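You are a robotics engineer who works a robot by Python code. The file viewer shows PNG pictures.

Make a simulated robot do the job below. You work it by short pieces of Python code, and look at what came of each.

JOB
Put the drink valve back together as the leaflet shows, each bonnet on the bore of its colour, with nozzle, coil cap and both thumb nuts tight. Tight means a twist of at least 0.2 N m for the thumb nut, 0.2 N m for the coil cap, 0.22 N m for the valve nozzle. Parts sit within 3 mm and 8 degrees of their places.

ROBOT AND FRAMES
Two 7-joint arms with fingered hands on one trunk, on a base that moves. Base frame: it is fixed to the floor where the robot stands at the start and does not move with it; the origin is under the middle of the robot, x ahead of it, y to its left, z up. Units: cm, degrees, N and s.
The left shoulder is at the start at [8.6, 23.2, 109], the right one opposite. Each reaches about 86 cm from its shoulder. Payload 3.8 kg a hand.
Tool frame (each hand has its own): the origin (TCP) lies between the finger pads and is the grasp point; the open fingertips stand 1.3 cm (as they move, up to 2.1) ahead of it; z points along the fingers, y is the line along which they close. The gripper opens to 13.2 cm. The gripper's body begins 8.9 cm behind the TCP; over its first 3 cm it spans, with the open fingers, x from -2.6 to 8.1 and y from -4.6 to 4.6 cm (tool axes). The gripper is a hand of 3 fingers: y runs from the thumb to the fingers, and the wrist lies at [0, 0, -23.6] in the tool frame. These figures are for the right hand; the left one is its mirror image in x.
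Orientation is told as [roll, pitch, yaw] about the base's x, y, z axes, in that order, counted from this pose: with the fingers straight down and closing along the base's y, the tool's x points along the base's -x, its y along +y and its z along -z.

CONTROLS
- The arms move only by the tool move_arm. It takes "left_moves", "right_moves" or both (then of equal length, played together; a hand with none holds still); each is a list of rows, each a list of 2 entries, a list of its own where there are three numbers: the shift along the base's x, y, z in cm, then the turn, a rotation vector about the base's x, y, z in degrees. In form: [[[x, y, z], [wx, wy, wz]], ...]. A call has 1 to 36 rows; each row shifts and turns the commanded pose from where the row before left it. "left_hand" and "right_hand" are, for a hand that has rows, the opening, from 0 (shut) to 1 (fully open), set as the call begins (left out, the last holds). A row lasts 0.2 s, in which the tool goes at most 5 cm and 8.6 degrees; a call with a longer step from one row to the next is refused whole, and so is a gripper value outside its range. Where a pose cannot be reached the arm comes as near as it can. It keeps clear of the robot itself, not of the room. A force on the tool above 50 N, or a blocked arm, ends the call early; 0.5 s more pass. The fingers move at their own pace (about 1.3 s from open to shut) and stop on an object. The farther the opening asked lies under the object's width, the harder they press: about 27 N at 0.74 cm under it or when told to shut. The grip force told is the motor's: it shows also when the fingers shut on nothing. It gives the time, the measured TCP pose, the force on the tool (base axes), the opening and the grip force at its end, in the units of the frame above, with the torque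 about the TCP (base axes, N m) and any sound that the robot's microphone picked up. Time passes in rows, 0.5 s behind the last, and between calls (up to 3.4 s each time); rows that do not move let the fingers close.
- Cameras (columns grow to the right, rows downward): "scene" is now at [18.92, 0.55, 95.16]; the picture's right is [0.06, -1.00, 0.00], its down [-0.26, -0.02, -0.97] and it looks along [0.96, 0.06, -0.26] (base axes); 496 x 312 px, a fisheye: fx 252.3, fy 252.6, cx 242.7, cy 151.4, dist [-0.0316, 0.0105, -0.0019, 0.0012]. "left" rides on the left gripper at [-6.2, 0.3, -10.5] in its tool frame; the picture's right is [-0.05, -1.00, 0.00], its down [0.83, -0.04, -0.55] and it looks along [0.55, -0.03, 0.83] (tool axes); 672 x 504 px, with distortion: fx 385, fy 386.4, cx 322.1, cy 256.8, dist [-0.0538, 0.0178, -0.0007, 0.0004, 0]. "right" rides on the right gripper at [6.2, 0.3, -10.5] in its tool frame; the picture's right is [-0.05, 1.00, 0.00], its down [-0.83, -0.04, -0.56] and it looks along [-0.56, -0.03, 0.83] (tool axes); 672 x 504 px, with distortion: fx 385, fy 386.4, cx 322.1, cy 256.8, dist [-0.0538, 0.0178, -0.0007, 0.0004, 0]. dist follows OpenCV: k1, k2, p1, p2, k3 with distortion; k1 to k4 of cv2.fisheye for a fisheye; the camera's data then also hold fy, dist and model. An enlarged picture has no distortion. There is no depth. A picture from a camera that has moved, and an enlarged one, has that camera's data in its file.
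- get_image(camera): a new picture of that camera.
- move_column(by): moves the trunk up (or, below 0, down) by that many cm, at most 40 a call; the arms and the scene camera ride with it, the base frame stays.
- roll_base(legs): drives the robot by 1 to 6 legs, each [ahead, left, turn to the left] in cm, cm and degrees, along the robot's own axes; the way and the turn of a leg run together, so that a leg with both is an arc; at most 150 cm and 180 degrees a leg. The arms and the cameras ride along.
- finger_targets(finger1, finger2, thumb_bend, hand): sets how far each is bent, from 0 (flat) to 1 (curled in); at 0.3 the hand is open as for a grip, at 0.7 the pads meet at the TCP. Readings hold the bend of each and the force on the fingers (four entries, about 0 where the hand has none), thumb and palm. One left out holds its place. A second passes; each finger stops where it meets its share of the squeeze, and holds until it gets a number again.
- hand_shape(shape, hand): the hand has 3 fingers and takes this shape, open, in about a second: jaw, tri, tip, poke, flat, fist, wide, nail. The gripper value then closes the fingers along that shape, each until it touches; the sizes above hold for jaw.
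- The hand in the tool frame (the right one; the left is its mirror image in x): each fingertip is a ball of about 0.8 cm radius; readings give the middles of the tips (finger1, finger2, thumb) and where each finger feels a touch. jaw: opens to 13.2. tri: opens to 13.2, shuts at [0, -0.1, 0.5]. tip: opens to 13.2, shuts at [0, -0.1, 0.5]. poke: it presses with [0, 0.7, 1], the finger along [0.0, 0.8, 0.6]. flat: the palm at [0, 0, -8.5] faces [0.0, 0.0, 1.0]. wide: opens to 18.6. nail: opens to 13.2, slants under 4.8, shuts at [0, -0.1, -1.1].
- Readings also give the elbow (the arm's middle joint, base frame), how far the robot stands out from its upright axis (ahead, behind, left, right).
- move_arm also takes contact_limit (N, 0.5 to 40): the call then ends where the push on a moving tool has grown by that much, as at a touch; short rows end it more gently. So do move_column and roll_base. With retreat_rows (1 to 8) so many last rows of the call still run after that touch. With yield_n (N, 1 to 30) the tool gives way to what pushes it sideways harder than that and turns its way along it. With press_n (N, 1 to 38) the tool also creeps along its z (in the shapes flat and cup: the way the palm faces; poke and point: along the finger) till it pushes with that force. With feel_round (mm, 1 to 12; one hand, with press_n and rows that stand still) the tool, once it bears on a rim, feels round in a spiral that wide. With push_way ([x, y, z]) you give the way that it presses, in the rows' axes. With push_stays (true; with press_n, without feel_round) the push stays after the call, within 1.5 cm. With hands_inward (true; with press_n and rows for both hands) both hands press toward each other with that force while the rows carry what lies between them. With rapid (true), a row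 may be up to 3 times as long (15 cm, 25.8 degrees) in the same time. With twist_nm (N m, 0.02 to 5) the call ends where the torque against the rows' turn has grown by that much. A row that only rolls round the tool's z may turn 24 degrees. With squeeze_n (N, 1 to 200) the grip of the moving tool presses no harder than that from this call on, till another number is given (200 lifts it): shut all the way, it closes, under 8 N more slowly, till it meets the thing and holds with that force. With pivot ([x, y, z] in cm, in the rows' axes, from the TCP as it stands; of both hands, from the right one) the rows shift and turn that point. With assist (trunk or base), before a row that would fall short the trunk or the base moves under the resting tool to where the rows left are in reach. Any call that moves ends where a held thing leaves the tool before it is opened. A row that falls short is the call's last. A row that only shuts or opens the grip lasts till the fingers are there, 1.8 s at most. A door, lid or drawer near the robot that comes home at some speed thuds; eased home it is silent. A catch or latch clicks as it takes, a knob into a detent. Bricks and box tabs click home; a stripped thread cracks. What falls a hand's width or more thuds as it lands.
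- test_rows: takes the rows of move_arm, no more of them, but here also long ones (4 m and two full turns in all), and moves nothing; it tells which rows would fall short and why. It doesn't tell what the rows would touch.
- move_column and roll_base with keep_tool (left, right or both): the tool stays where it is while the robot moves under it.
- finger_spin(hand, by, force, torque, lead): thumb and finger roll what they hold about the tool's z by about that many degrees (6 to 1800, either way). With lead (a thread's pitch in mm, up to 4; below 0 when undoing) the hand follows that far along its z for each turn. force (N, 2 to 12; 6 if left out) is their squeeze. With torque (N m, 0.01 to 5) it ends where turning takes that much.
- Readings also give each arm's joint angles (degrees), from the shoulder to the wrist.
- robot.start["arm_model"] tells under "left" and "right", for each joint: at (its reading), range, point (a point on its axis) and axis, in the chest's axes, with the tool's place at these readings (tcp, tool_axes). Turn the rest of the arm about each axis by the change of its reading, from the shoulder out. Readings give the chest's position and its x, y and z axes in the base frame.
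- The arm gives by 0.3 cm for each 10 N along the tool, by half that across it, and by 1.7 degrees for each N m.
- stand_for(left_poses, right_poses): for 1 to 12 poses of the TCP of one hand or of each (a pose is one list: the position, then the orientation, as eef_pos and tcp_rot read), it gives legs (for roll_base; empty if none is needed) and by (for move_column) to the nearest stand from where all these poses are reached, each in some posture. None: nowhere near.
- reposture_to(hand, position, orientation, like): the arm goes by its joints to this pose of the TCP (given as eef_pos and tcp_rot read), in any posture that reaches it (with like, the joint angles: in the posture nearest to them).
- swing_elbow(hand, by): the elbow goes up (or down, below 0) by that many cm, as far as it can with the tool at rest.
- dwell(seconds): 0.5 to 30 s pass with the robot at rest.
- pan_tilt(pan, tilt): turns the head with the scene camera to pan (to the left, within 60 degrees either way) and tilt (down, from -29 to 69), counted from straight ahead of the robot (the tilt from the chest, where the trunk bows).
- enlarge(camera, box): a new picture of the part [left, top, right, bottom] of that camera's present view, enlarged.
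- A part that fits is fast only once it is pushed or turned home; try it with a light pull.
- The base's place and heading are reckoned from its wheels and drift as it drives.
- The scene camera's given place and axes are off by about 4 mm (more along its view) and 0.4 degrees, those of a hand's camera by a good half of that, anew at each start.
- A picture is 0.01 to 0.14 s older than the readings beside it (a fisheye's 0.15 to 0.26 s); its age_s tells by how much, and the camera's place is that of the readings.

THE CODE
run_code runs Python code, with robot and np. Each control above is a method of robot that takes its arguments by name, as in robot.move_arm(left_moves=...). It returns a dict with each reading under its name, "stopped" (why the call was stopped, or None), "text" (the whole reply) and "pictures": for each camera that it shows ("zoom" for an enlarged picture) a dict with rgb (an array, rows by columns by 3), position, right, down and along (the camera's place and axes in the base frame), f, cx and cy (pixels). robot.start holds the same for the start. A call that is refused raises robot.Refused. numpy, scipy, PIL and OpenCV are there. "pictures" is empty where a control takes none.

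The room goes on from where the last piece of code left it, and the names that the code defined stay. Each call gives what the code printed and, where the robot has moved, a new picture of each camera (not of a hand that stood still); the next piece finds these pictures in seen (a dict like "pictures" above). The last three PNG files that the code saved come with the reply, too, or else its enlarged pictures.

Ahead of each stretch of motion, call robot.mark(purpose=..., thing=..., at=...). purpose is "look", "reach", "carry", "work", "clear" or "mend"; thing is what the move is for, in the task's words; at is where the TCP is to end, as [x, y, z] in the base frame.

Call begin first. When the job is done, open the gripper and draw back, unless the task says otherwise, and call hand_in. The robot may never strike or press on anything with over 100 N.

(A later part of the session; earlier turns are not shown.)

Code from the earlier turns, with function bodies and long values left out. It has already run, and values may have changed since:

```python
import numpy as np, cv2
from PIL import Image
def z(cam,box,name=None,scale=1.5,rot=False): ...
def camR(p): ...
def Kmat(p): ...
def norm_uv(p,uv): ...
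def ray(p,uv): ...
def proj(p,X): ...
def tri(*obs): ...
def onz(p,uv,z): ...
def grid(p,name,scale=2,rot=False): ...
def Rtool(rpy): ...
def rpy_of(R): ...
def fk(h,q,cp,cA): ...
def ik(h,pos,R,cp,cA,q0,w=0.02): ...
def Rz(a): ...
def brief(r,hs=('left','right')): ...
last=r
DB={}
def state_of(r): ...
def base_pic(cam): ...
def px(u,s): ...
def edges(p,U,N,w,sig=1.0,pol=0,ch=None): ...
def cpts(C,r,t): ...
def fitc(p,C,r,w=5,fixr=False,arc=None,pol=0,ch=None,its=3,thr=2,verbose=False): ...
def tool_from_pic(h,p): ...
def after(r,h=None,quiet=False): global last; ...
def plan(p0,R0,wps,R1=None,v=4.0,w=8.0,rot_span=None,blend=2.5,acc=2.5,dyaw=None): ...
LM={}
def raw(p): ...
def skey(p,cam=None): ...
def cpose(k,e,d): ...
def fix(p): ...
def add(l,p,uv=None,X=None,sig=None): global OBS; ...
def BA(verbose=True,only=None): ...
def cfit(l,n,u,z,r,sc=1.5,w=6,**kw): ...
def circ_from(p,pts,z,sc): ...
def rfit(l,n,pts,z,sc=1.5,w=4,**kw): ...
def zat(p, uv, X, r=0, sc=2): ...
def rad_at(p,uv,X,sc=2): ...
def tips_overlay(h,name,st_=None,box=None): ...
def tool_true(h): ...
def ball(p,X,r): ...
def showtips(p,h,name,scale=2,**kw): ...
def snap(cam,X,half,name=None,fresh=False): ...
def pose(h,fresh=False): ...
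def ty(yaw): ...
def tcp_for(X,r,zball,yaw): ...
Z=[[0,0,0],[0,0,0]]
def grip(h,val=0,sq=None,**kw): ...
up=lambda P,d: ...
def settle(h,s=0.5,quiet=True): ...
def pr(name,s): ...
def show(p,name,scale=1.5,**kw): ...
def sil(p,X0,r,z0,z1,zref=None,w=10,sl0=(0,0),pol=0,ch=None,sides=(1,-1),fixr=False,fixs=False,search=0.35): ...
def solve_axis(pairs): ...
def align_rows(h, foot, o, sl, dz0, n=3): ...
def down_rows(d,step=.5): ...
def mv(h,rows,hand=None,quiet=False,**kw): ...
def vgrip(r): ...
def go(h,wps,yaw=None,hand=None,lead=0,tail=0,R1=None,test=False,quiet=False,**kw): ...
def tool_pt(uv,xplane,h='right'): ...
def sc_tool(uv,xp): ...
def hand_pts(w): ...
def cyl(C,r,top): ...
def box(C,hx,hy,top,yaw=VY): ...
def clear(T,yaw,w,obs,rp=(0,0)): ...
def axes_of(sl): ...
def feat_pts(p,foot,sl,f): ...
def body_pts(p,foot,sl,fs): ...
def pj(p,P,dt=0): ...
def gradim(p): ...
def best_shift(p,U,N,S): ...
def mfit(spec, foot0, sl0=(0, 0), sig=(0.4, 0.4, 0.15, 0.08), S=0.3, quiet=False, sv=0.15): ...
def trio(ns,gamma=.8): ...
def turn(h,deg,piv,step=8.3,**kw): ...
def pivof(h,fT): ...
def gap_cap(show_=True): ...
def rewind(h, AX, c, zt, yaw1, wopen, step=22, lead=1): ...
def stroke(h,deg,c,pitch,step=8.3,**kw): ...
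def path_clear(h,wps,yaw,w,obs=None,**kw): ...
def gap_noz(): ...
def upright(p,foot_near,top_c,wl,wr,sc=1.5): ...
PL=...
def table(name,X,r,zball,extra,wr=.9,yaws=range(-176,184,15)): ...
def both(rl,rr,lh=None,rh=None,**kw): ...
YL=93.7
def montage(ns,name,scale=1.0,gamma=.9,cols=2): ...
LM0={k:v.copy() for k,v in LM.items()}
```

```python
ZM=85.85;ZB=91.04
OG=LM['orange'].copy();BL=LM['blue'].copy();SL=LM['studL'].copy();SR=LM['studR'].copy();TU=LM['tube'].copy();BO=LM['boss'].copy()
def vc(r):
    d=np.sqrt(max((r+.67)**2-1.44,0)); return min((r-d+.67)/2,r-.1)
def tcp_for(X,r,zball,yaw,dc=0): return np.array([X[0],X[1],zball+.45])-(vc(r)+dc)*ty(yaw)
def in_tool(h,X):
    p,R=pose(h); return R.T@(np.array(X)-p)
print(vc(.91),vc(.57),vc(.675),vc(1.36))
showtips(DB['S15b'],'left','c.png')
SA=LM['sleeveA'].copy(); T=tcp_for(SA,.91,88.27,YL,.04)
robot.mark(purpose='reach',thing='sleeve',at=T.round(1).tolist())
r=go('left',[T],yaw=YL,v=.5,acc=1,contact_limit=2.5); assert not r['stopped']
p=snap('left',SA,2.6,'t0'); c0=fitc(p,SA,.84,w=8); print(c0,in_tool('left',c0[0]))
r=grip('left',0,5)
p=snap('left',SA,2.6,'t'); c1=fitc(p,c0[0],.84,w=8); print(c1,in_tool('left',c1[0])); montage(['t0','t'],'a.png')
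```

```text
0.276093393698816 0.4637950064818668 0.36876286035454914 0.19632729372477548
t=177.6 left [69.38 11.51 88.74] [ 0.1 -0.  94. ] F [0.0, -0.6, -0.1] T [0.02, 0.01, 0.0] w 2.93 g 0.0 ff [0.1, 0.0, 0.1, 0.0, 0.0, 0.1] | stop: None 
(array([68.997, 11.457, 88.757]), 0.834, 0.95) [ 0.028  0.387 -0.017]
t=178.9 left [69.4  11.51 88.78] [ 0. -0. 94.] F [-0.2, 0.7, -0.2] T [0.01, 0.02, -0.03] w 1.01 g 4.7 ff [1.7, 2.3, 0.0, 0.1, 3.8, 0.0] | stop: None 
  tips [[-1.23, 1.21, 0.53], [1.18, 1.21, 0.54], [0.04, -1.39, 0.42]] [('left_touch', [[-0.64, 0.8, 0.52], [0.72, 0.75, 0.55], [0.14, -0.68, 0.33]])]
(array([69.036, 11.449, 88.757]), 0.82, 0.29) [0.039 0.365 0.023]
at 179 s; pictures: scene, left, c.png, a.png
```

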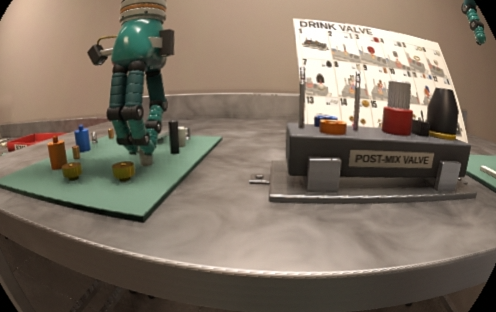

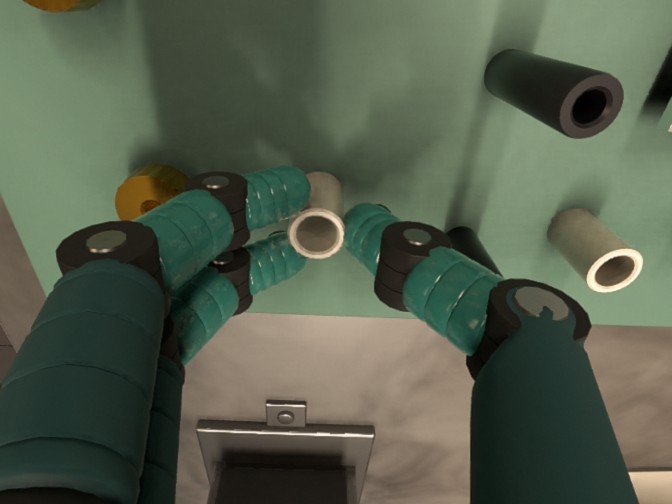

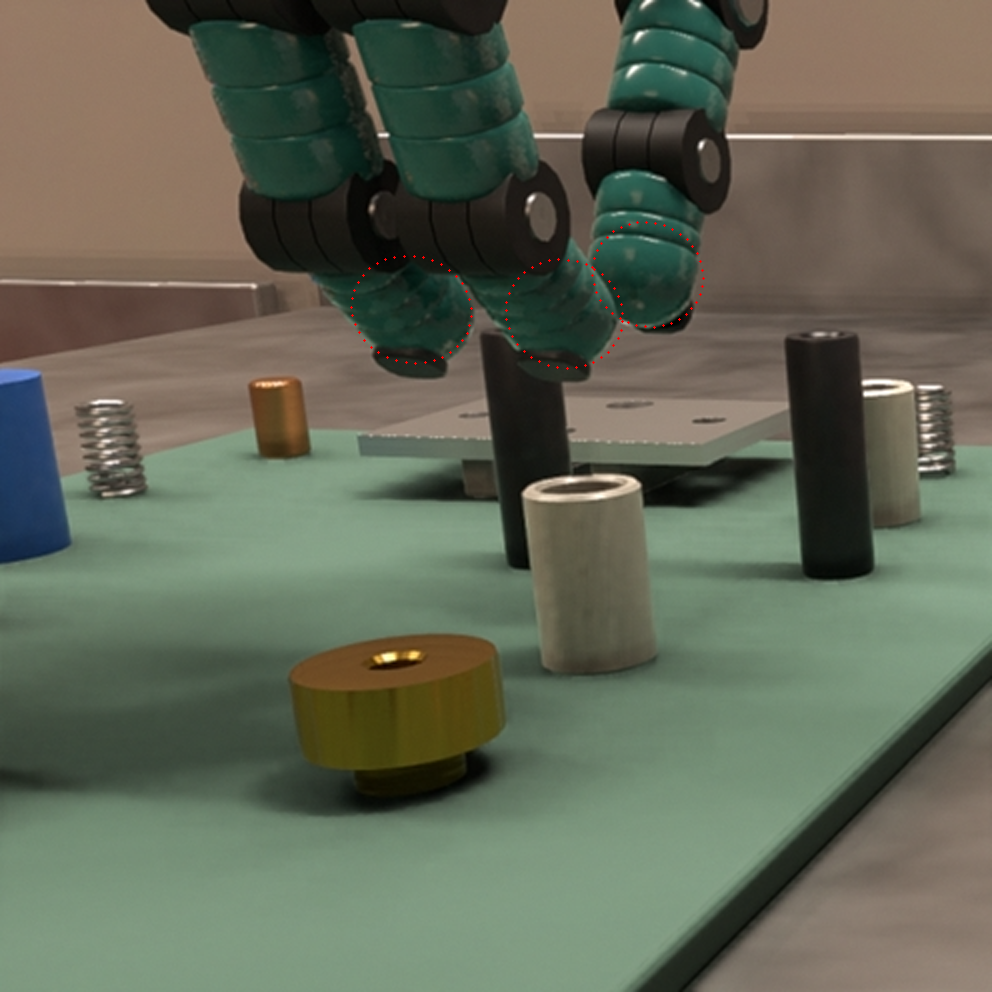

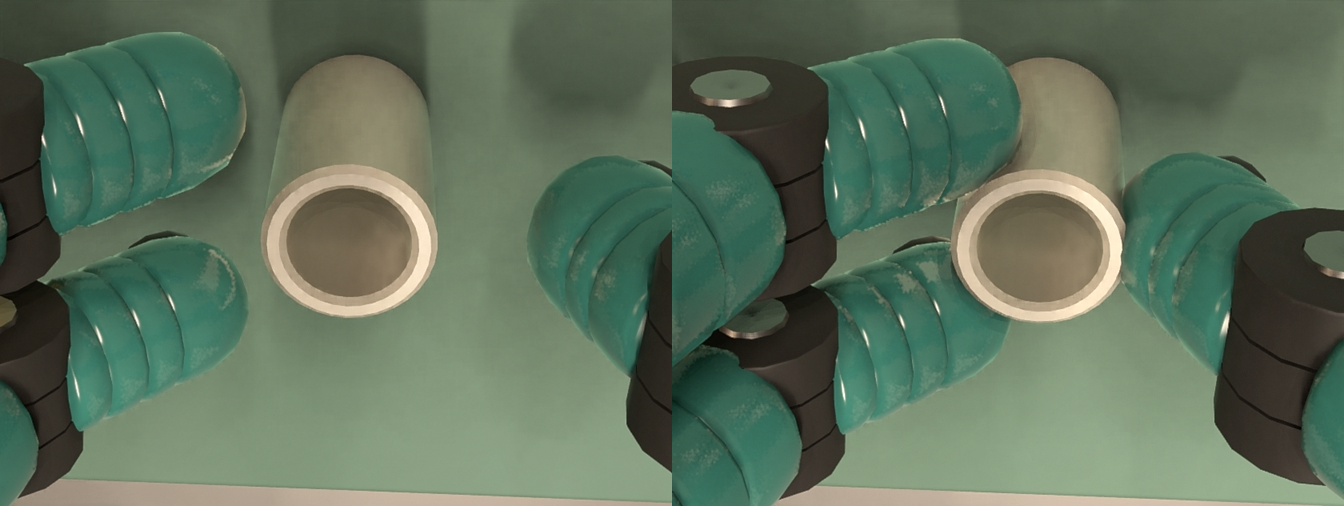

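```python
def carry_to(X,zfoot,dz,c,yaw=None,lift=5,over=101.2,v=2.8,pre=None):
    yaw=YL if yaw is None else yaw
    p0,_=pose('left'); H=np.array([X[0],X[1],zfoot+dz])-c*ty(yaw)
    top=max(over,H[2]+.8); d=H[:2]-p0[:2]; d/=np.linalg.norm(d)
    W=[up(p0,lift)]+(pre or [])+[np.r_[H[:2]-d*8,top],np.r_[H[:2],top],H]
    r=go('left',W,yaw=yaw,v=v,tail=2,blend=1.8,rot_span=(1,len(W)-2)); base_pic('right'); return r
def look3(X,tag,hs=(3.2,3.0,3.2)):
    for c_,n,s_ in zip(('scene','left','right'),'SLR',hs): snap(c_,X,s_,n+tag)
    return [n+tag for n in 'SLR']
p0,_=pose('left'); dz=p0[2]-ZM
robot.mark(purpose='carry',thing='sleeve into the orange bore',at=[round(OG[0]+.3,1),round(OG[1],1),94.0])
r=carry_to(OG,92.55,dz,.28)
ns=look3(up(OG,1.2),'16')
OGB=np.array([OG[0],OG[1],ZB]);BLB=np.array([BL[0],BL[1],ZB]); HB=OG[2]-ZB
spec={'S16':{'part':[('s',.91,.15,1.3),('c',0,.85,[(-70,70)])],'ref':[(OGB,[('s',1.365,.1,.95),('c',0,1.365,[(-80,80)])])]},
'L16':{'part':[('c',2.9,.835),('c',2.9,.72),('c',.08,.91,[(-10,80)])],'ref':[(OGB,[('c',HB,1.365,[(-5,80)]),('c',0,1.365,[(-5,60)])]),(BLB,[('c',HB,1.365,[(-60,20)])])]},
'R16':{'part':[('s',.91,.15,1.2),('c',.08,.91,[(-80,80)])],'ref':[(OGB,[('c',HB,1.365,[(-90,90)])]),(BLB,[('c',HB,1.365,[(-90,90)])])]}}
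foot,sl=mfit(spec,[OG[0],OG[1],92.55],(0,0),S=.25,sig=(.3,.3,.12,.05)); print(foot-OG)
trio(ns)
```

```text
t=182.4 left [ 67.9  -10.53  95.53] [ 0.   0.3 93.6] F [0.3, 0.9, 0.3] T [-0.02, 0.0, 0.01] w 0.93 g 5.0 ff [2.3, 2.8, 0.0, 0.0, 4.6, 0.1] | stop: None 
foot [ 67.69  -10.444  92.55 ] +- [0.01 0.01 0.01] tilt [-1.15 -1.7 ] +- [0.2 0.2]
 q [('S16', 'part', 0.62), ('S16', 'ref', 1.0), ('L16', 'part', 0.84), ('L16', 'ref', 0.72), ('R16', 'part', 0.92), ('R16', 'ref', 0.73)] dcam [[-0.2, -0.02, 0.0], [-0.0, 0.06, -0.15], [-0.06, -0.02, -0.0]]
[ 0.018 -0.058  0.439]
at 182 s; pictures: scene, left, a.png, b.png, c.png
```

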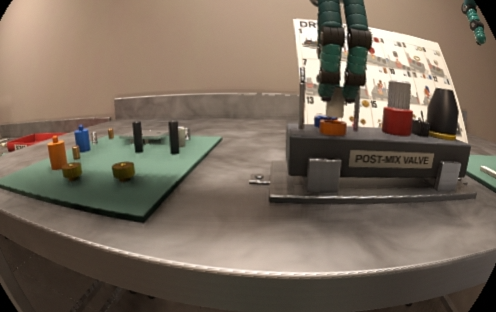

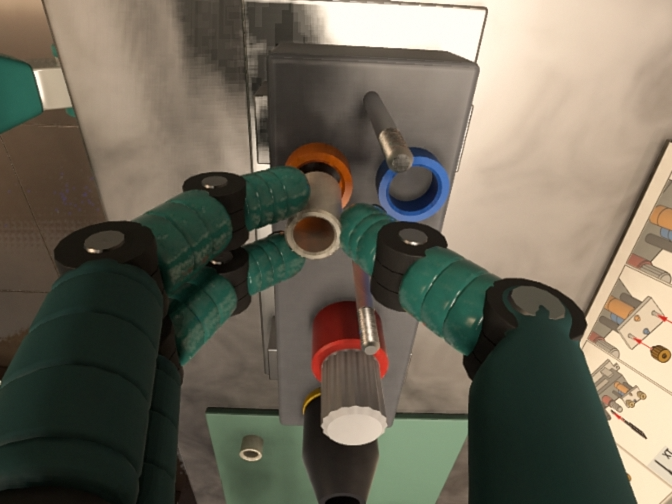

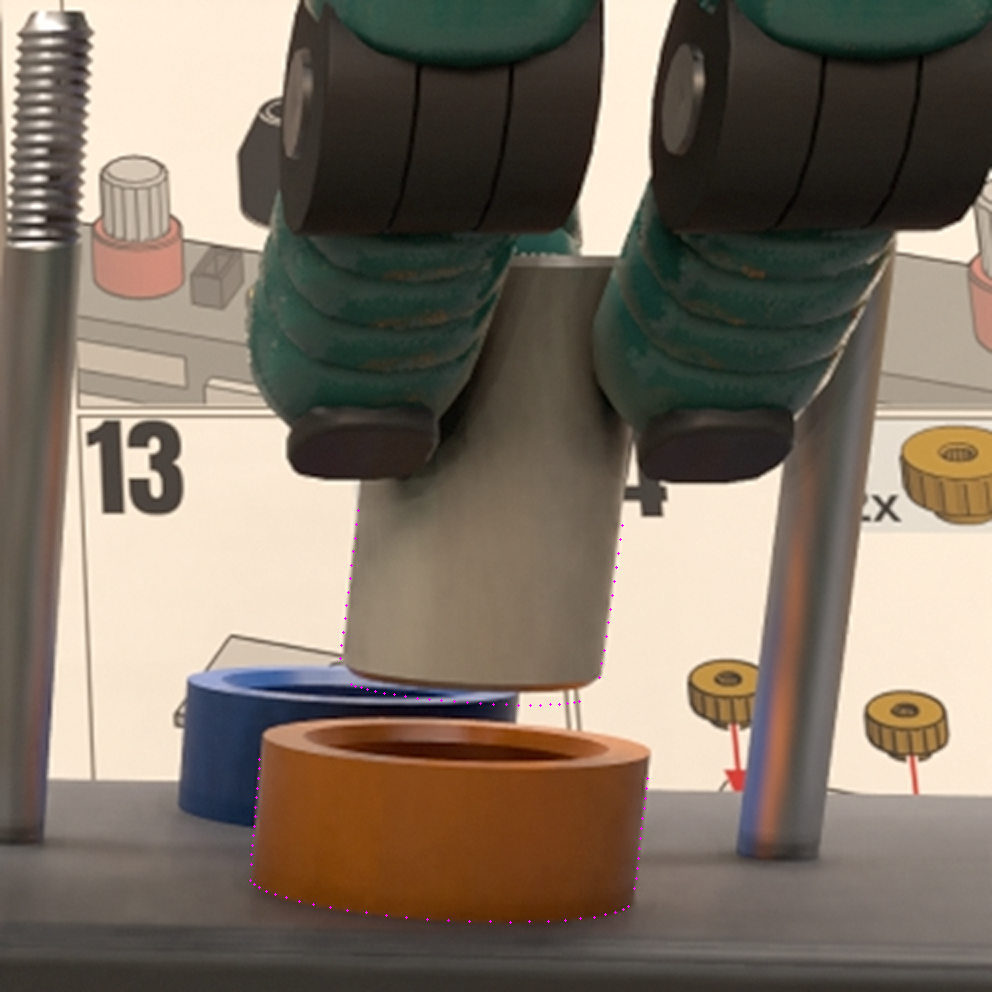

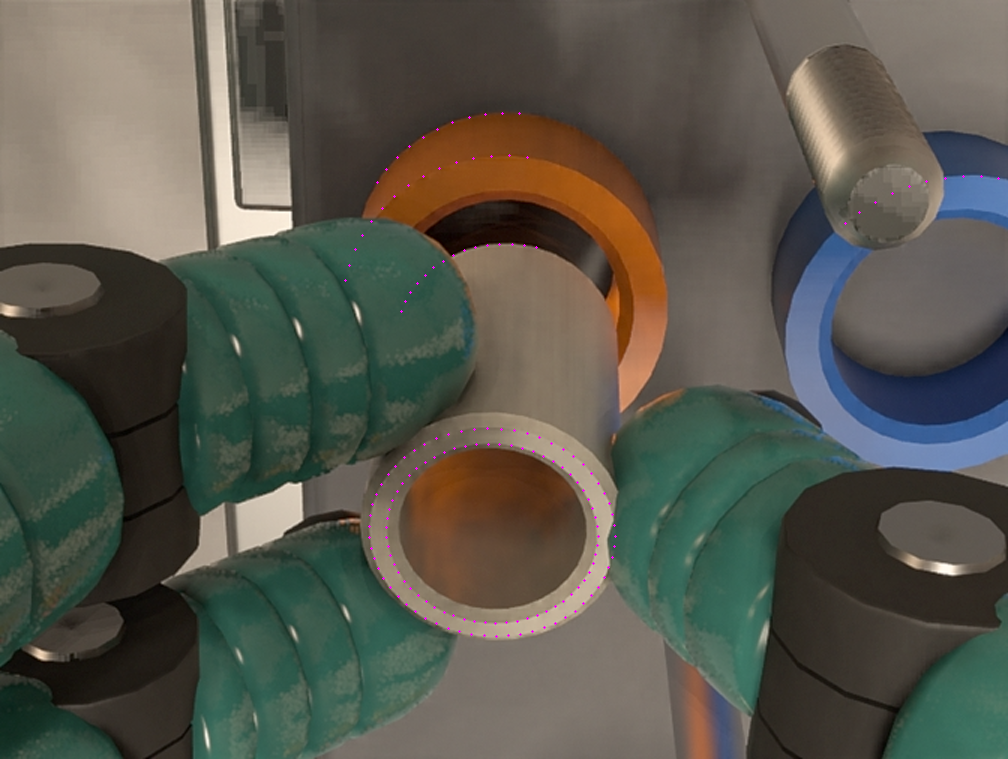

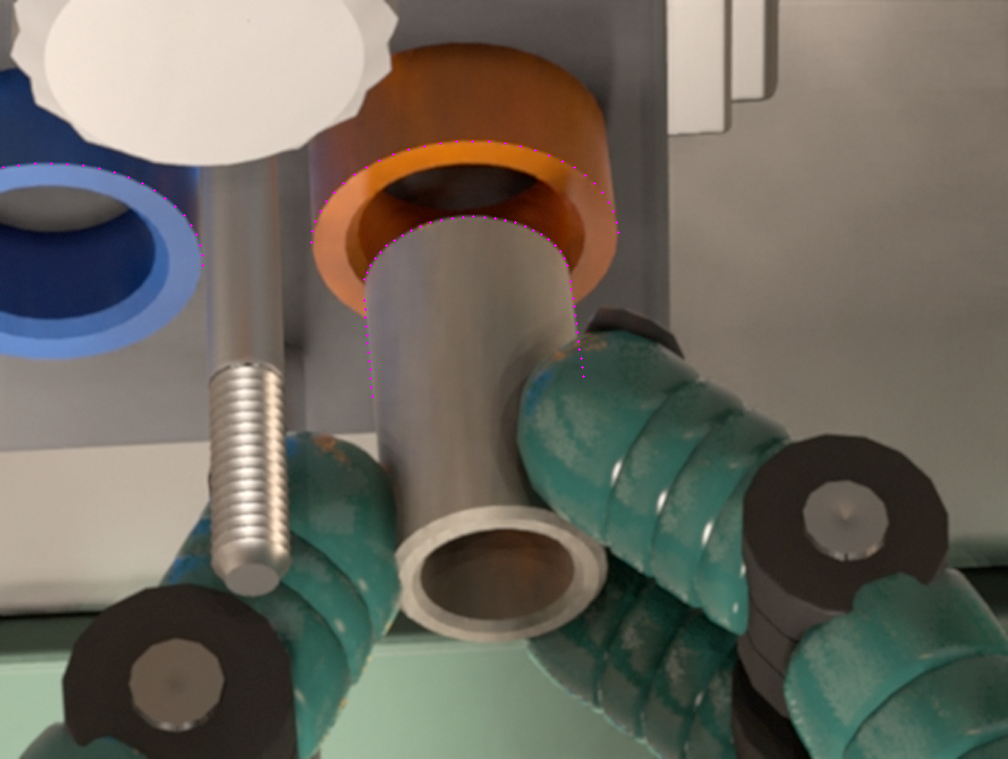

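```python
def sleeve_spec(tag,B):
    return {'S'+tag:{'part':[('s',.91,.15,1.3),('c',0,.84,[(-60,60)])],'ref':[(OGB,[('s',1.365,.1,.95),('c',0,1.365,[(-80,80)])])]},
'L'+tag:{'part':[('c',2.9,.835),('c',2.82,.645,[(-70,70)]),('c',.08,.91,[(-80,10)])],'ref':[(B,[('c',HB,1.365,[(-100,35)]),('c',0,1.365,[(-60,40)])])]},
'R'+tag:{'part':[('s',.91,.15,1.0),('c',.08,.91,[(-80,80)]),('c',2.82,.645,[(-70,70)])],'ref':[(B,[('c',HB,1.365,[(-100,100)])])]}}
foot,sl=mfit(sleeve_spec('16',OGB),[OG[0],OG[1]-.05,92.62],sl,S=.1,sig=(.3,.3,.12,.05)); print(foot-OG)
def insert(h,foot,X,sl,zend,first=.25,step=.25,limit=3,extra=.15):
    z0=pose(h)[0][2]; d=foot[2]-zend
    rows=align_rows(h,foot,(foot-X)[:2],sl,first,2)+down_rows(d-first+extra,step)
    r=mv(h,rows,contact_limit=limit); print('sank',round(z0-pose(h)[0][2],2),'of',round(d,2)); return r
r=insert('left',foot,OG,sl,ZB,limit=4,extra=.3)
r=after(robot.dwell(seconds=.5),'left')
p=snap('scene',up(OG,.8),3.2,'t'); show(p,'a.png',2)
```

```text
foot [ 67.694 -10.441  92.549] +- [0.01 0.01 0.01] tilt [-0.82 -1.66] +- [0.2 0.2]
 q [('S16', 'part', 0.69), ('S16', 'ref', 1.0), ('L16', 'part', 0.84), ('L16', 'ref', 0.96), ('R16', 'part', 0.82), ('R16', 'ref', 0.94)] dcam [[-0.2, -0.01, 0.0], [0.02, 0.05, -0.18], [-0.04, -0.1, 0.07]]
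[ 0.022 -0.055  0.438]
t=184.7 left [ 67.94 -10.27  93.82] [ 0.8  1.5 93.5] F [0.0, -0.4, 3.7] T [-0.01, -0.01, -0.01] w 0.93 g 5.0 ff [2.6, 3.4, 0.1, 0.0, 5.3, 0.0] | stop: None 
sank 1.71 of 1.51
t=185.2 left [ 67.94 -10.27  93.82] [ 0.8  1.5 93.5] F [0.5, 0.5, 3.7] T [-0.01, 0.02, 0.0] w 0.94 g 4.9 ff [2.5, 3.4, 0.0, 0.0, 5.3, 0.0] | stop: None
at 185 s; pictures: scene, left, a.png
```

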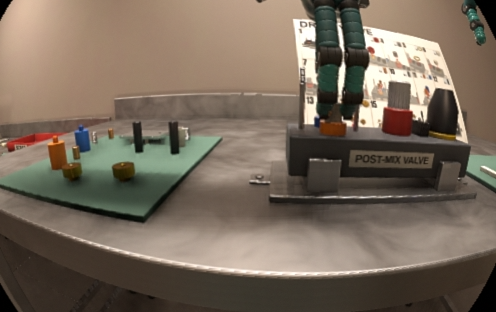

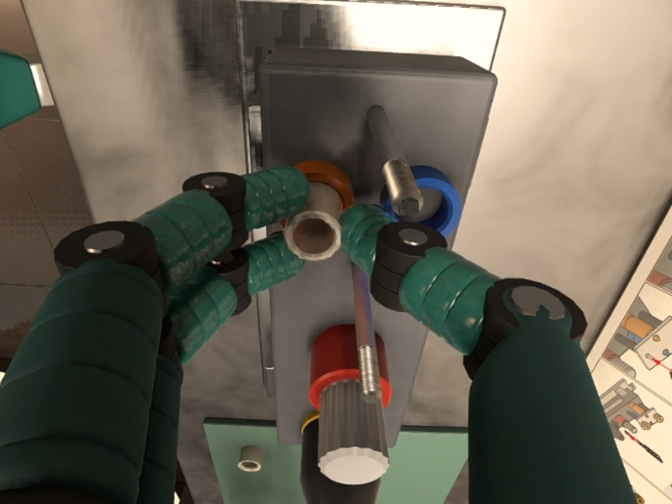

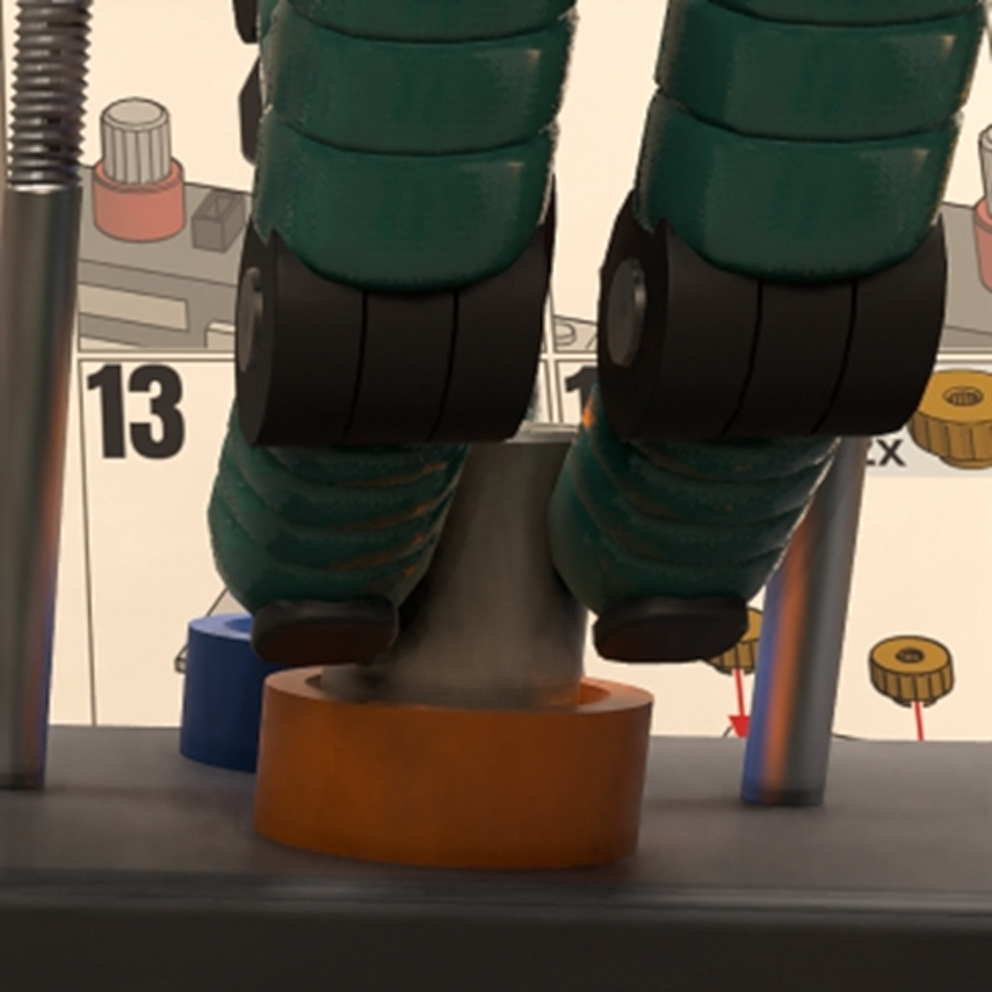

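```python
robot.mark(purpose='work',thing='sleeve: press it home',at=[67.9,-10.3,93.8])
r=mv('left',down_rows(.25,.09)+[Z,Z],hand=0,squeeze_n=9)
```

```text
t=186.2 left [ 67.93 -10.34  93.79] [ 0.8  1.5 93.5] F [0.1, 0.5, 6.2] T [0.01, 0.03, 0.03] w 0.99 g 9.1 ff [5.2, 5.4, 0.1, 0.0, 9.1, 0.0] | stop: None
at 186 s; pictures: scene
```

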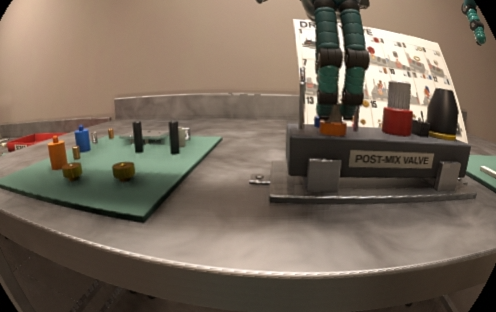

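```python
MAT={'sleeveB':cyl(LM['sleeveB'],.91,88.76),'spacerA':cyl(LM['spacerA'],.68,90.46),'spacerB':cyl(LM['spacerB'],.68,90.46),'nutA':cyl(LM['nutA'],1.27,87.48),'nutB':cyl(LM['nutB'],1.27,87.48),
'pistonA':cyl(LM['pistonA'],.57,87.72),'pistonB':cyl(LM['pistonB'],.57,87.72),'springA':cyl(LM['springA'],.56,87.87),'springB':cyl(LM['springB'],.56,87.87),
'obon':cyl(LM['opin'],1.37,89.4),'opin':cyl(LM['opin'],.42,90.23),'bbon':cyl(LM['bpin'],1.37,89.4),'bpin':cyl(LM['bpin'],.42,90.23),'plate':box([82.1,20.1],2.8,4.2,87.25)}
def yaws(name,X,r,zb,wopen,skip=()):
    o={k:v for k,v in MAT.items() if k not in skip and k!=name}
    print(name,' '.join('%d:%.1f'%(y,clear(tcp_for(X,r,zb,y),y,wopen,o)[0]) for y in range(-86,184,15)))
yaws('sleeveB',LM['sleeveB'],.91,88.3,2.4)
yaws('pistonA',LM['pistonA'],.57,87.35,1.6);yaws('pistonB',LM['pistonB'],.57,87.35,1.6)
yaws('springA',LM['springA'],.56,87.5,1.6,('sleeveB',));yaws('springB',LM['springB'],.56,87.5,1.6,('pistonB',))
yaws('obon',LM['opin'],1.36,89,3.4,('opin','pistonA'));yaws('bbon',LM['bpin'],1.36,89,3.4,('bpin','pistonA','springB'))
yaws('spacerA',LM['spacerA'],.68,90,2,('sleeveB',));yaws('spacerB',LM['spacerB'],.68,90,2,('sleeveB',))
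```

```text
sleeveB -86:-0.3 -71:-0.4 -56:-0.2 -41:0.8 -26:1.7 -11:1.9 4:1.8 19:1.7 34:1.5 49:0.9 64:0.1 79:-0.5 94:-0.5 109:-0.3 124:-0.6 139:-0.3 154:0.6 169:1.3
pistonA -86:-0.9 -71:-0.9 -56:-0.4 -41:0.2 -26:0.0 -11:0.4 4:1.1 19:0.8 34:0.3 49:-0.4 64:-0.9 79:-0.9 94:-0.6 109:-0.7 124:-0.9 139:-0.6 154:0.1 169:0.6
pistonB -86:0.9 -71:1.0 -56:1.6 -41:2.4 -26:2.3 -11:2.2 4:2.2 19:1.9 34:1.2 49:0.7 64:0.9 79:1.1 94:1.1 109:0.9 124:0.7 139:1.2 154:1.9 169:2.1
springA -86:1.8 -71:1.5 -56:1.3 -41:1.1 -26:1.1 -11:1.1 4:1.3 19:1.1 34:1.1 49:1.1 64:1.3 79:1.5 94:1.8 109:2.1 124:1.9 139:1.4 154:1.0 169:0.8
springB -86:0.2 -71:0.0 -56:0.1 -41:0.5 -26:1.4 -11:2.3 4:2.7 19:2.3 34:1.9 49:1.4 64:0.6 79:0.1 94:0.2 109:0.6 124:0.3 139:0.1 154:0.4 169:1.2
obon -86:3.3 -71:3.7 -56:3.3 -41:2.9 -26:2.7 -11:2.8 4:3.1 19:3.6 34:4.3 49:5.0 64:4.8 79:4.1 94:3.6 109:3.2 124:2.9 139:2.9 154:3.1 169:2.9
bbon -86:3.9 -71:3.8 -56:3.8 -41:4.0 -26:4.7 -11:5.6 4:5.2 19:4.6 34:4.1 49:3.9 64:3.9 79:3.4 94:3.3 109:3.7 124:3.5 139:3.2 154:3.6 169:4.5
spacerA -86:3.7 -71:3.3 -56:2.6 -41:1.9 -26:1.6 -11:1.9 4:2.1 19:1.9 34:1.6 49:1.9 64:2.6 79:3.3 94:3.8 109:4.2 124:3.8 139:3.0 154:2.2 169:1.9
spacerB -86:3.5 -71:3.3 -56:3.2 -41:3.0 -26:2.2 -11:1.9 4:1.9 19:1.9 34:2.2 49:3.0 64:3.1 79:2.9 94:2.8 109:2.9 124:2.6 139:1.9 154:1.6 169:1.9
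at 186 s; pictures: none, as the robot has not moved
```

```python
def leave_reach(T,yaw,wopen,hover=2.6,zover=100.3,lead=2,v=2.8,zapp=7,dyaw=None,pre=None):
    p0,R=pose('left'); fz=max(0,last['left_contact_force'][2]); un=.045*fz if fz>1.2 else 0
    Hh=up(T,hover); d=Hh[:2]-p0[:2]; d/=np.linalg.norm(d); zover=max(zover,p0[2]+2)
    W=[np.r_[p0[:2],zover],np.r_[p0[:2]+d*7.5,zover]]+(pre or [])+[up(T,zapp),Hh]
    rows=[[[0,0,un],[0,0,0]]]+[Z]*(lead-1)+plan(p0,R,W,Rtool([0,0,yaw]),v=v,blend=1.8,rot_span=(1,len(W)-1),dyaw=dyaw)+[Z]
    return mv('left',rows,hand=wopen/13.2)
def find_top(X,rs,name='t',hs=2.4,w=14,h='left'):
    p=snap(h,X,hs,name); spec={name:{'part':[('c',dz_,r_)+((a,) if a else ()) for dz_,r_,a in rs]}}
    f,_=mfit(spec,X,(0,0),sig=(.5,.5,1e-3,1e-4),S=.45,sv=1e-4); print('moved',(f-X).round(2)); return f
SB=LM['sleeveB'].copy(); T=tcp_for(SB,.91,88.3,30,.02)
robot.mark(purpose='reach',thing='second sleeve',at=T.round(1).tolist())
r=leave_reach(T,30,2.4,hover=3.0)
f=find_top(SB,[(0,.835,None),(-.08,.645,None)]); show(DB['t'],'a.png')
base_pic('right'); p=snap('right',up(OG,1),3.2,'t2'); p=snap('scene',up(OG,1),3.2,'t3'); show(p,'b.png',2,circ=[(up(OGB,2.9),.84)])
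```

```text
t=190.1 left [79.5  11.13 91.72] [ 0.2  0.2 30.3] F [0.8, -0.3, -0.4] T [0.03, 0.01, -0.01] w 2.45 g 0.1 ff [0.0, 0.0, 0.1, 0.0, 0.1, 0.1] | stop: None 
foot [79.229 11.212 88.738] +- [0. 0. 0.] tilt [0. 0.] +- [0. 0.]
 q [('t', 'part', 0.82)] dcam [[0.0, 0.0, -0.0]]
moved [-0.09 -0.17  0.  ]
at 190 s; pictures: scene, left, a.png, b.png
```

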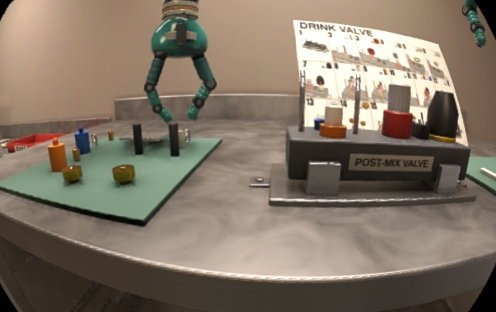

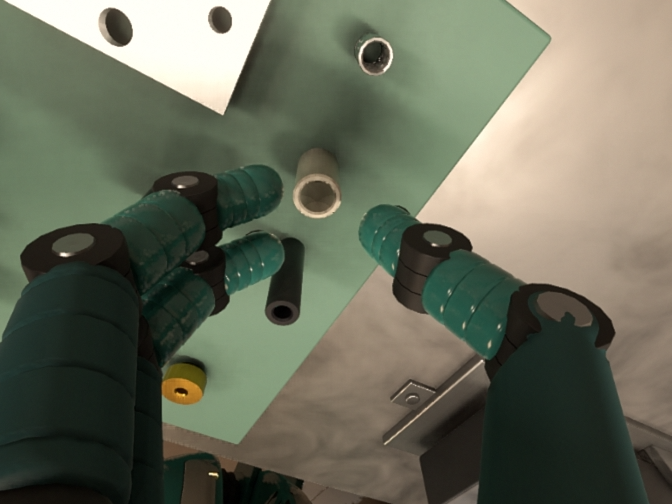

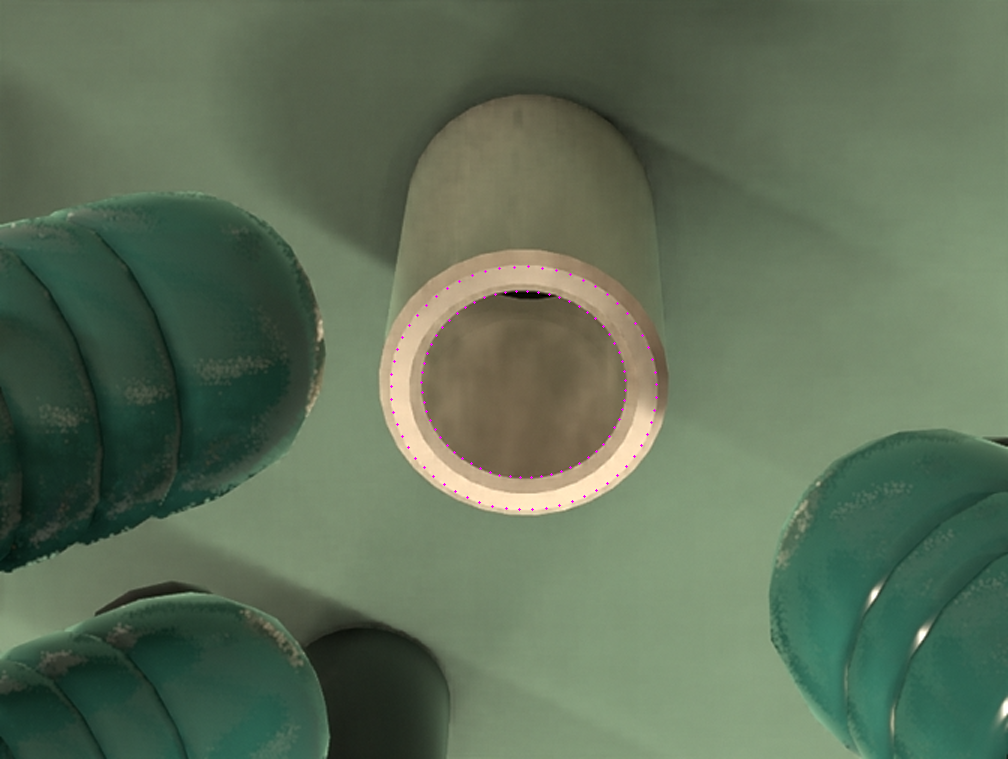

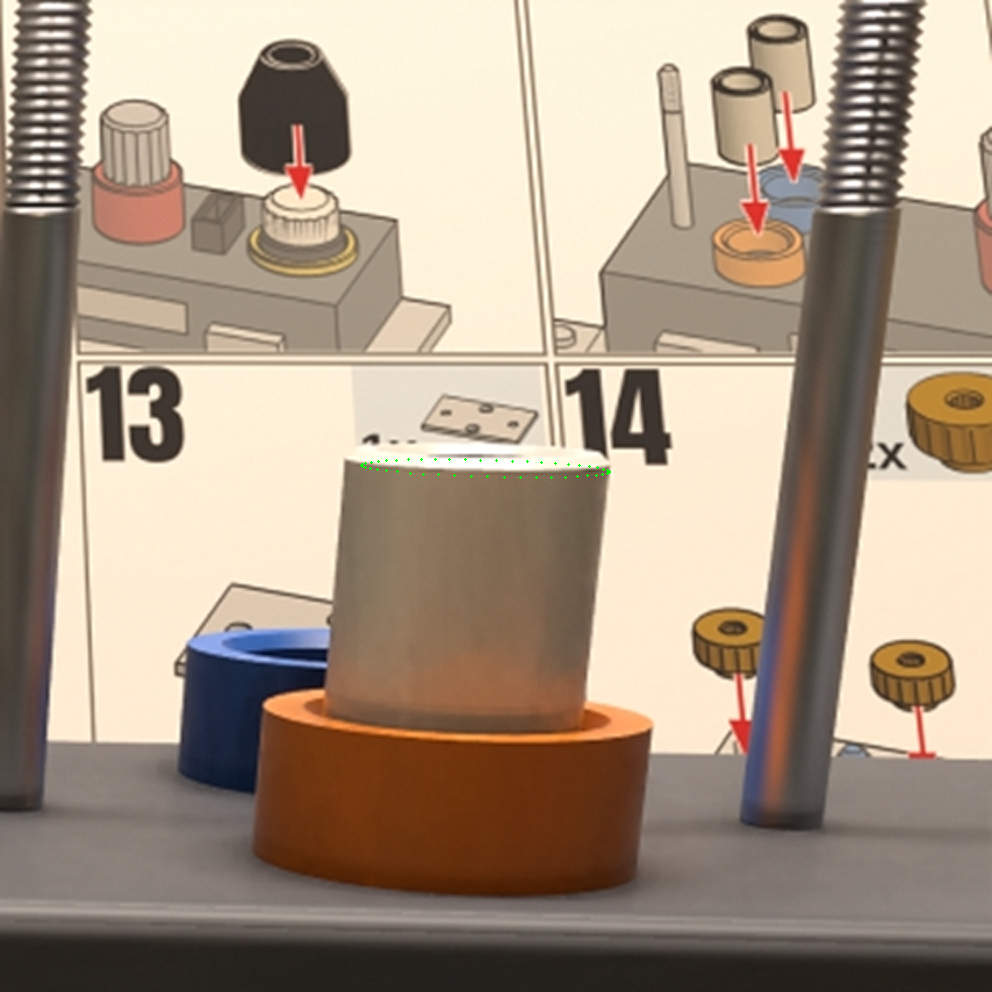

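```python
p=snap('left',LM['springA'],1.6,'L17s'); print('spring',fitc(p,LM['springA']+(f-SB),.56,w=14))
snap('left',[82.3,18,87.25],3.5,'L17p')
def take(X,r,zb,yaw,sq,wrange,dc=.02):
    T=tcp_for(X,r,zb,yaw,dc)
    r_=go('left',[T],yaw=yaw,v=.5,acc=1,contact_limit=2.5); assert not r_['stopped']
    r_=grip('left',0,sq); assert wrange[0]<=r_['left_width']<=wrange[1]
    return pose('left')[0][2]-ZM
dz=take(f,.91,88.33,30,5,(.7,1.3))
robot.mark(purpose='carry',thing='sleeve into the blue bore',at=[round(BL[0]+.3,1),round(BL[1],1),94.0])
r=carry_to(BL,92.6,dz,.28)
ns=look3(up(BL,1.2),'17'); trio(ns)
```

```text
spring (array([84.239, 12.116, 87.809]), 0.522, 0.46)
t=192.0 left [79.32 11.07 88.69] [ 0.1  0.1 30.2] F [-0.2, 0.8, -0.2] T [0.02, 0.0, 0.04] w 2.45 g 0.0 ff [0.0, 0.1, 0.0, 0.0, 0.1, 0.0] | stop: None 
t=193.5 left [79.33 11.08 88.73] [ 0.1  0.1 30.2] F [0.3, -0.4, 0.4] T [-0.04, -0.01, 0.0] w 0.85 g 3.7 ff [2.4, 1.3, 0.0, 0.0, 3.7, 0.1] | stop: None 
  tips [[-1.21, 1.31, 0.57], [1.18, 1.14, 0.49], [0.03, -1.39, 0.41]] [('left_touch', [[-0.76, 0.76, 0.62], [0.51, 0.57, 0.43], [-0.11, -0.73, 0.41]])]
t=197.5 left [ 71.71 -10.29  95.47] [ 0.2 -0.1 93.2] F [-0.5, 0.1, 0.2] T [0.0, -0.04, -0.04] w 0.88 g 5.1 ff [3.6, 1.6, 0.0, 0.0, 5.0, 0.0] | stop: None
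at 198 s; pictures: scene, left, a.png, b.png, c.png
```

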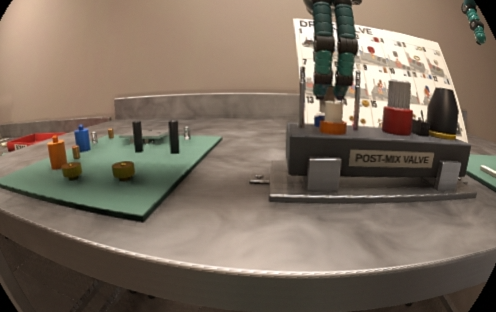

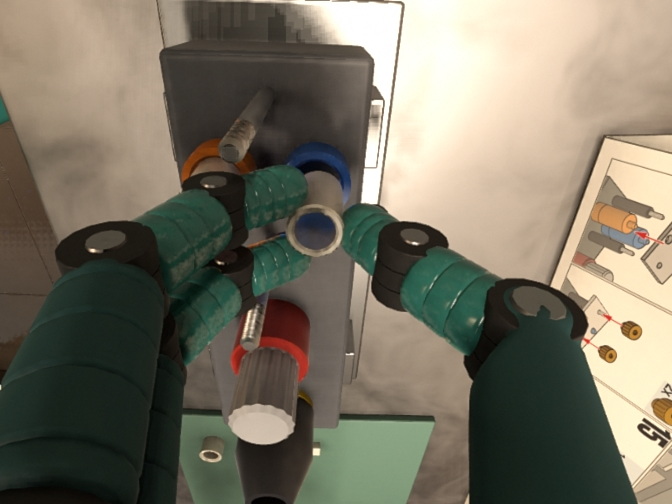

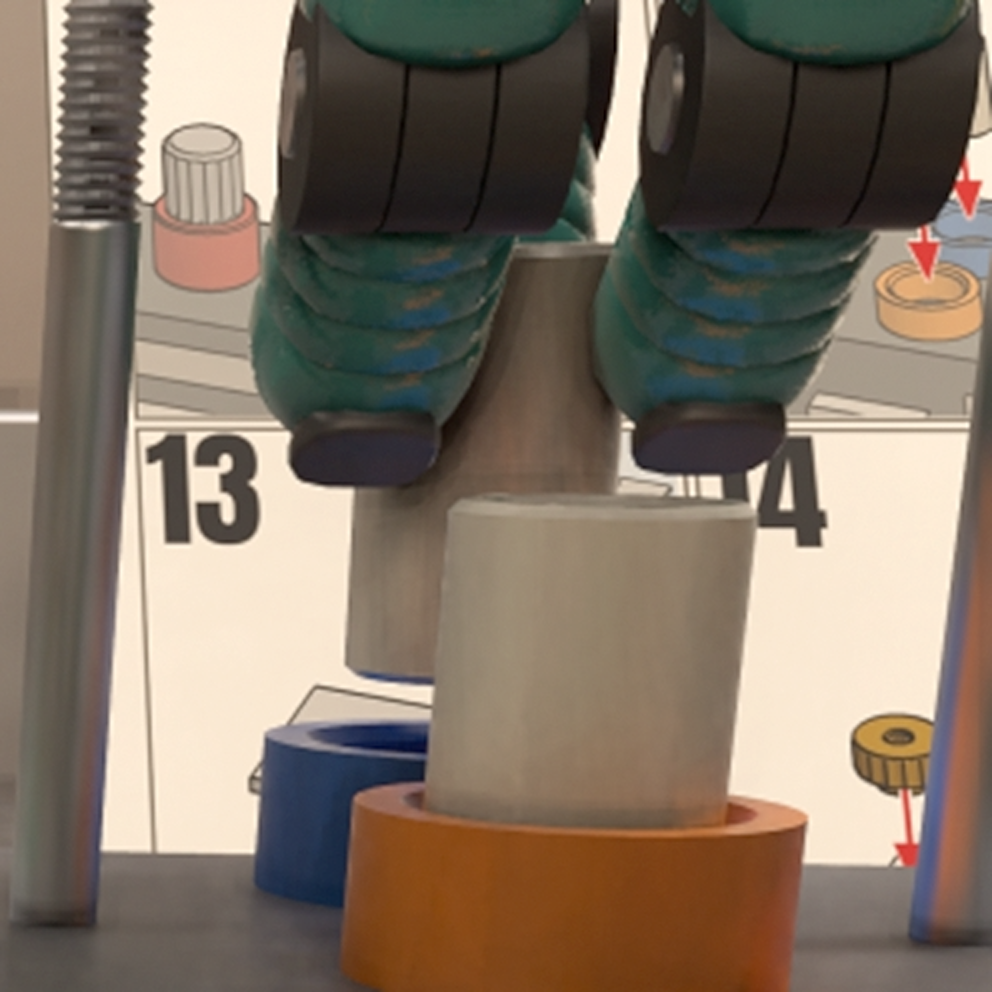

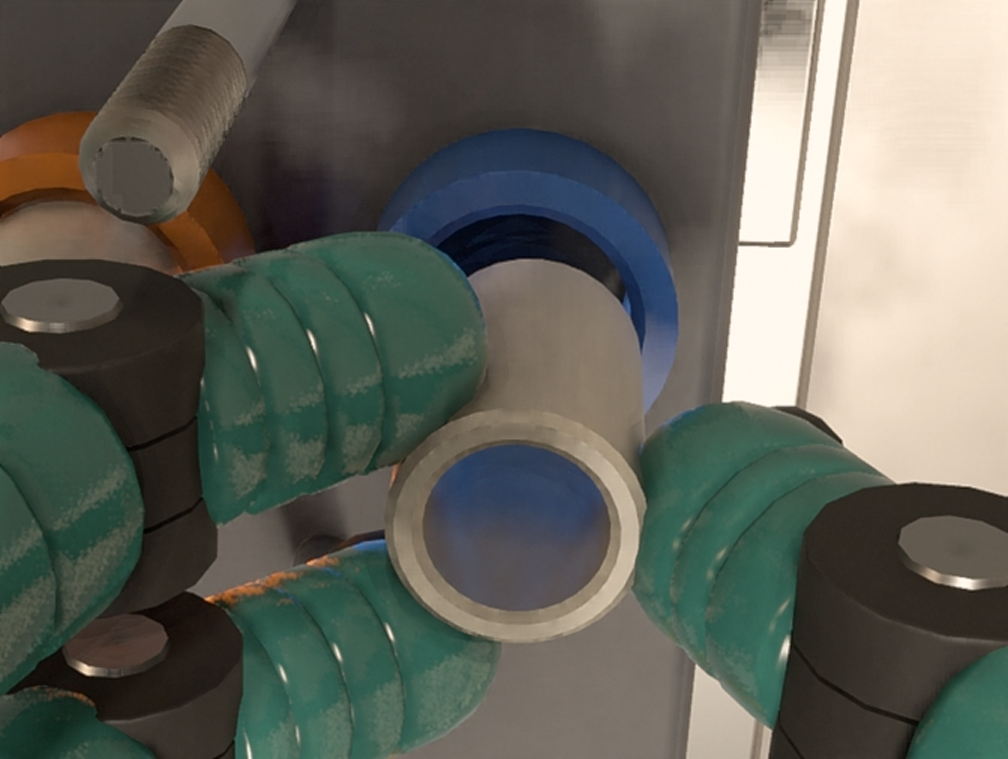

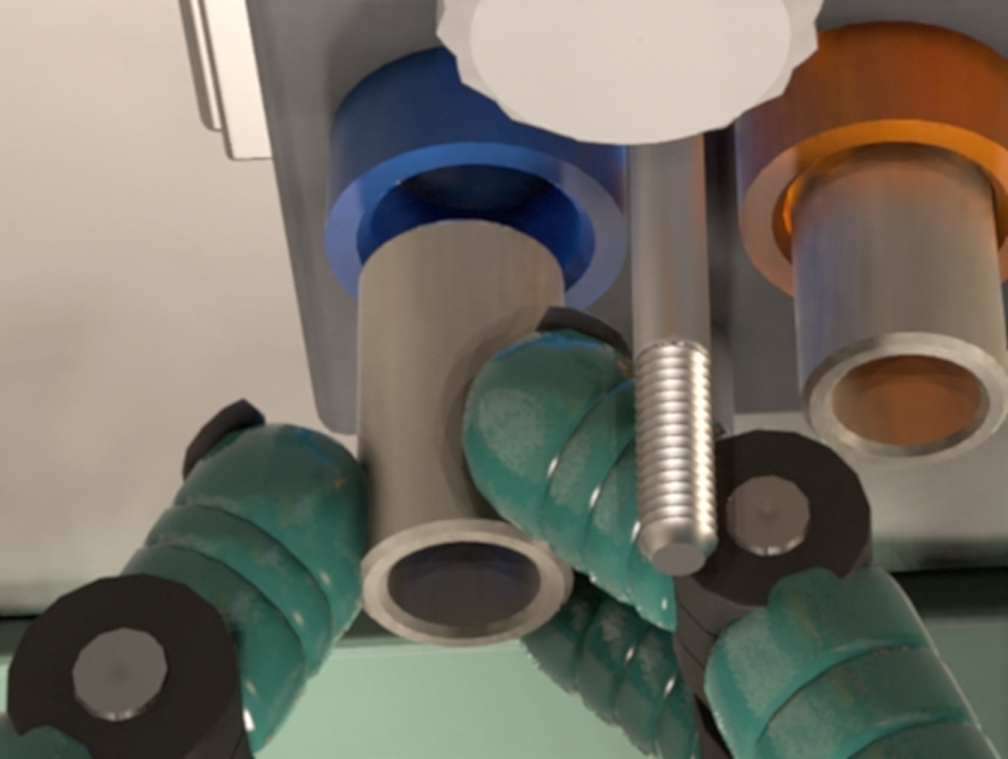

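```python
HS=2.95
spec={'S17':{'part':[('s',.91,.15,1.2,(-1,)),('c',0,.84,[(-80,-25)]),('c',HS,.84,[(-10,25)])],'ref':[(BLB,[('s',1.365,.1,.95,(-1,)),('c',0,1.365,[(-80,-30)]),('c',HB,1.365,[(-170,-30)])]),(OGB,[('s',1.365,.3,.95)])]},
'L17':{'part':[('c',HS,.835),('c',HS-.08,.645),('c',.08,.91,[(-80,10)])],'ref':[(BLB,[('c',HB,1.365,[(-100,35)]),('c',0,1.365,[(-60,40)])])]},
'R17':{'part':[('s',.91,.15,2,(-1,)),('c',.08,.91,[(-80,80)]),('c',HS-.08,.645)],'ref':[(BLB,[('c',HB,1.365,[(-100,100)])]),(OGB,[('c',HB,1.365,[(-100,10)])])]}}
foot,sl=mfit(spec,[BL[0]+.1,BL[1]-.1,92.6],(-.02,0),S=.2,sig=(.3,.3,.12,.05)); print(foot-BL)
trio(ns)
```

```text
foot [ 71.508 -10.209  92.625] +- [0.01 0.01 0.01] tilt [-1.49  1.6 ] +- [0.2 0.2]
 q [('S17', 'part', 0.96), ('S17', 'ref', 0.79), ('L17', 'part', 0.89), ('L17', 'ref', 0.96), ('R17', 'part', 0.49), ('R17', 'ref', 0.72)] dcam [[-0.25, -0.01, 0.01], [-0.04, 0.07, -0.02], [-0.05, 0.03, -0.06]]
[ 0.138 -0.09   0.518]
at 198 s; pictures: a.png, b.png, c.png
```

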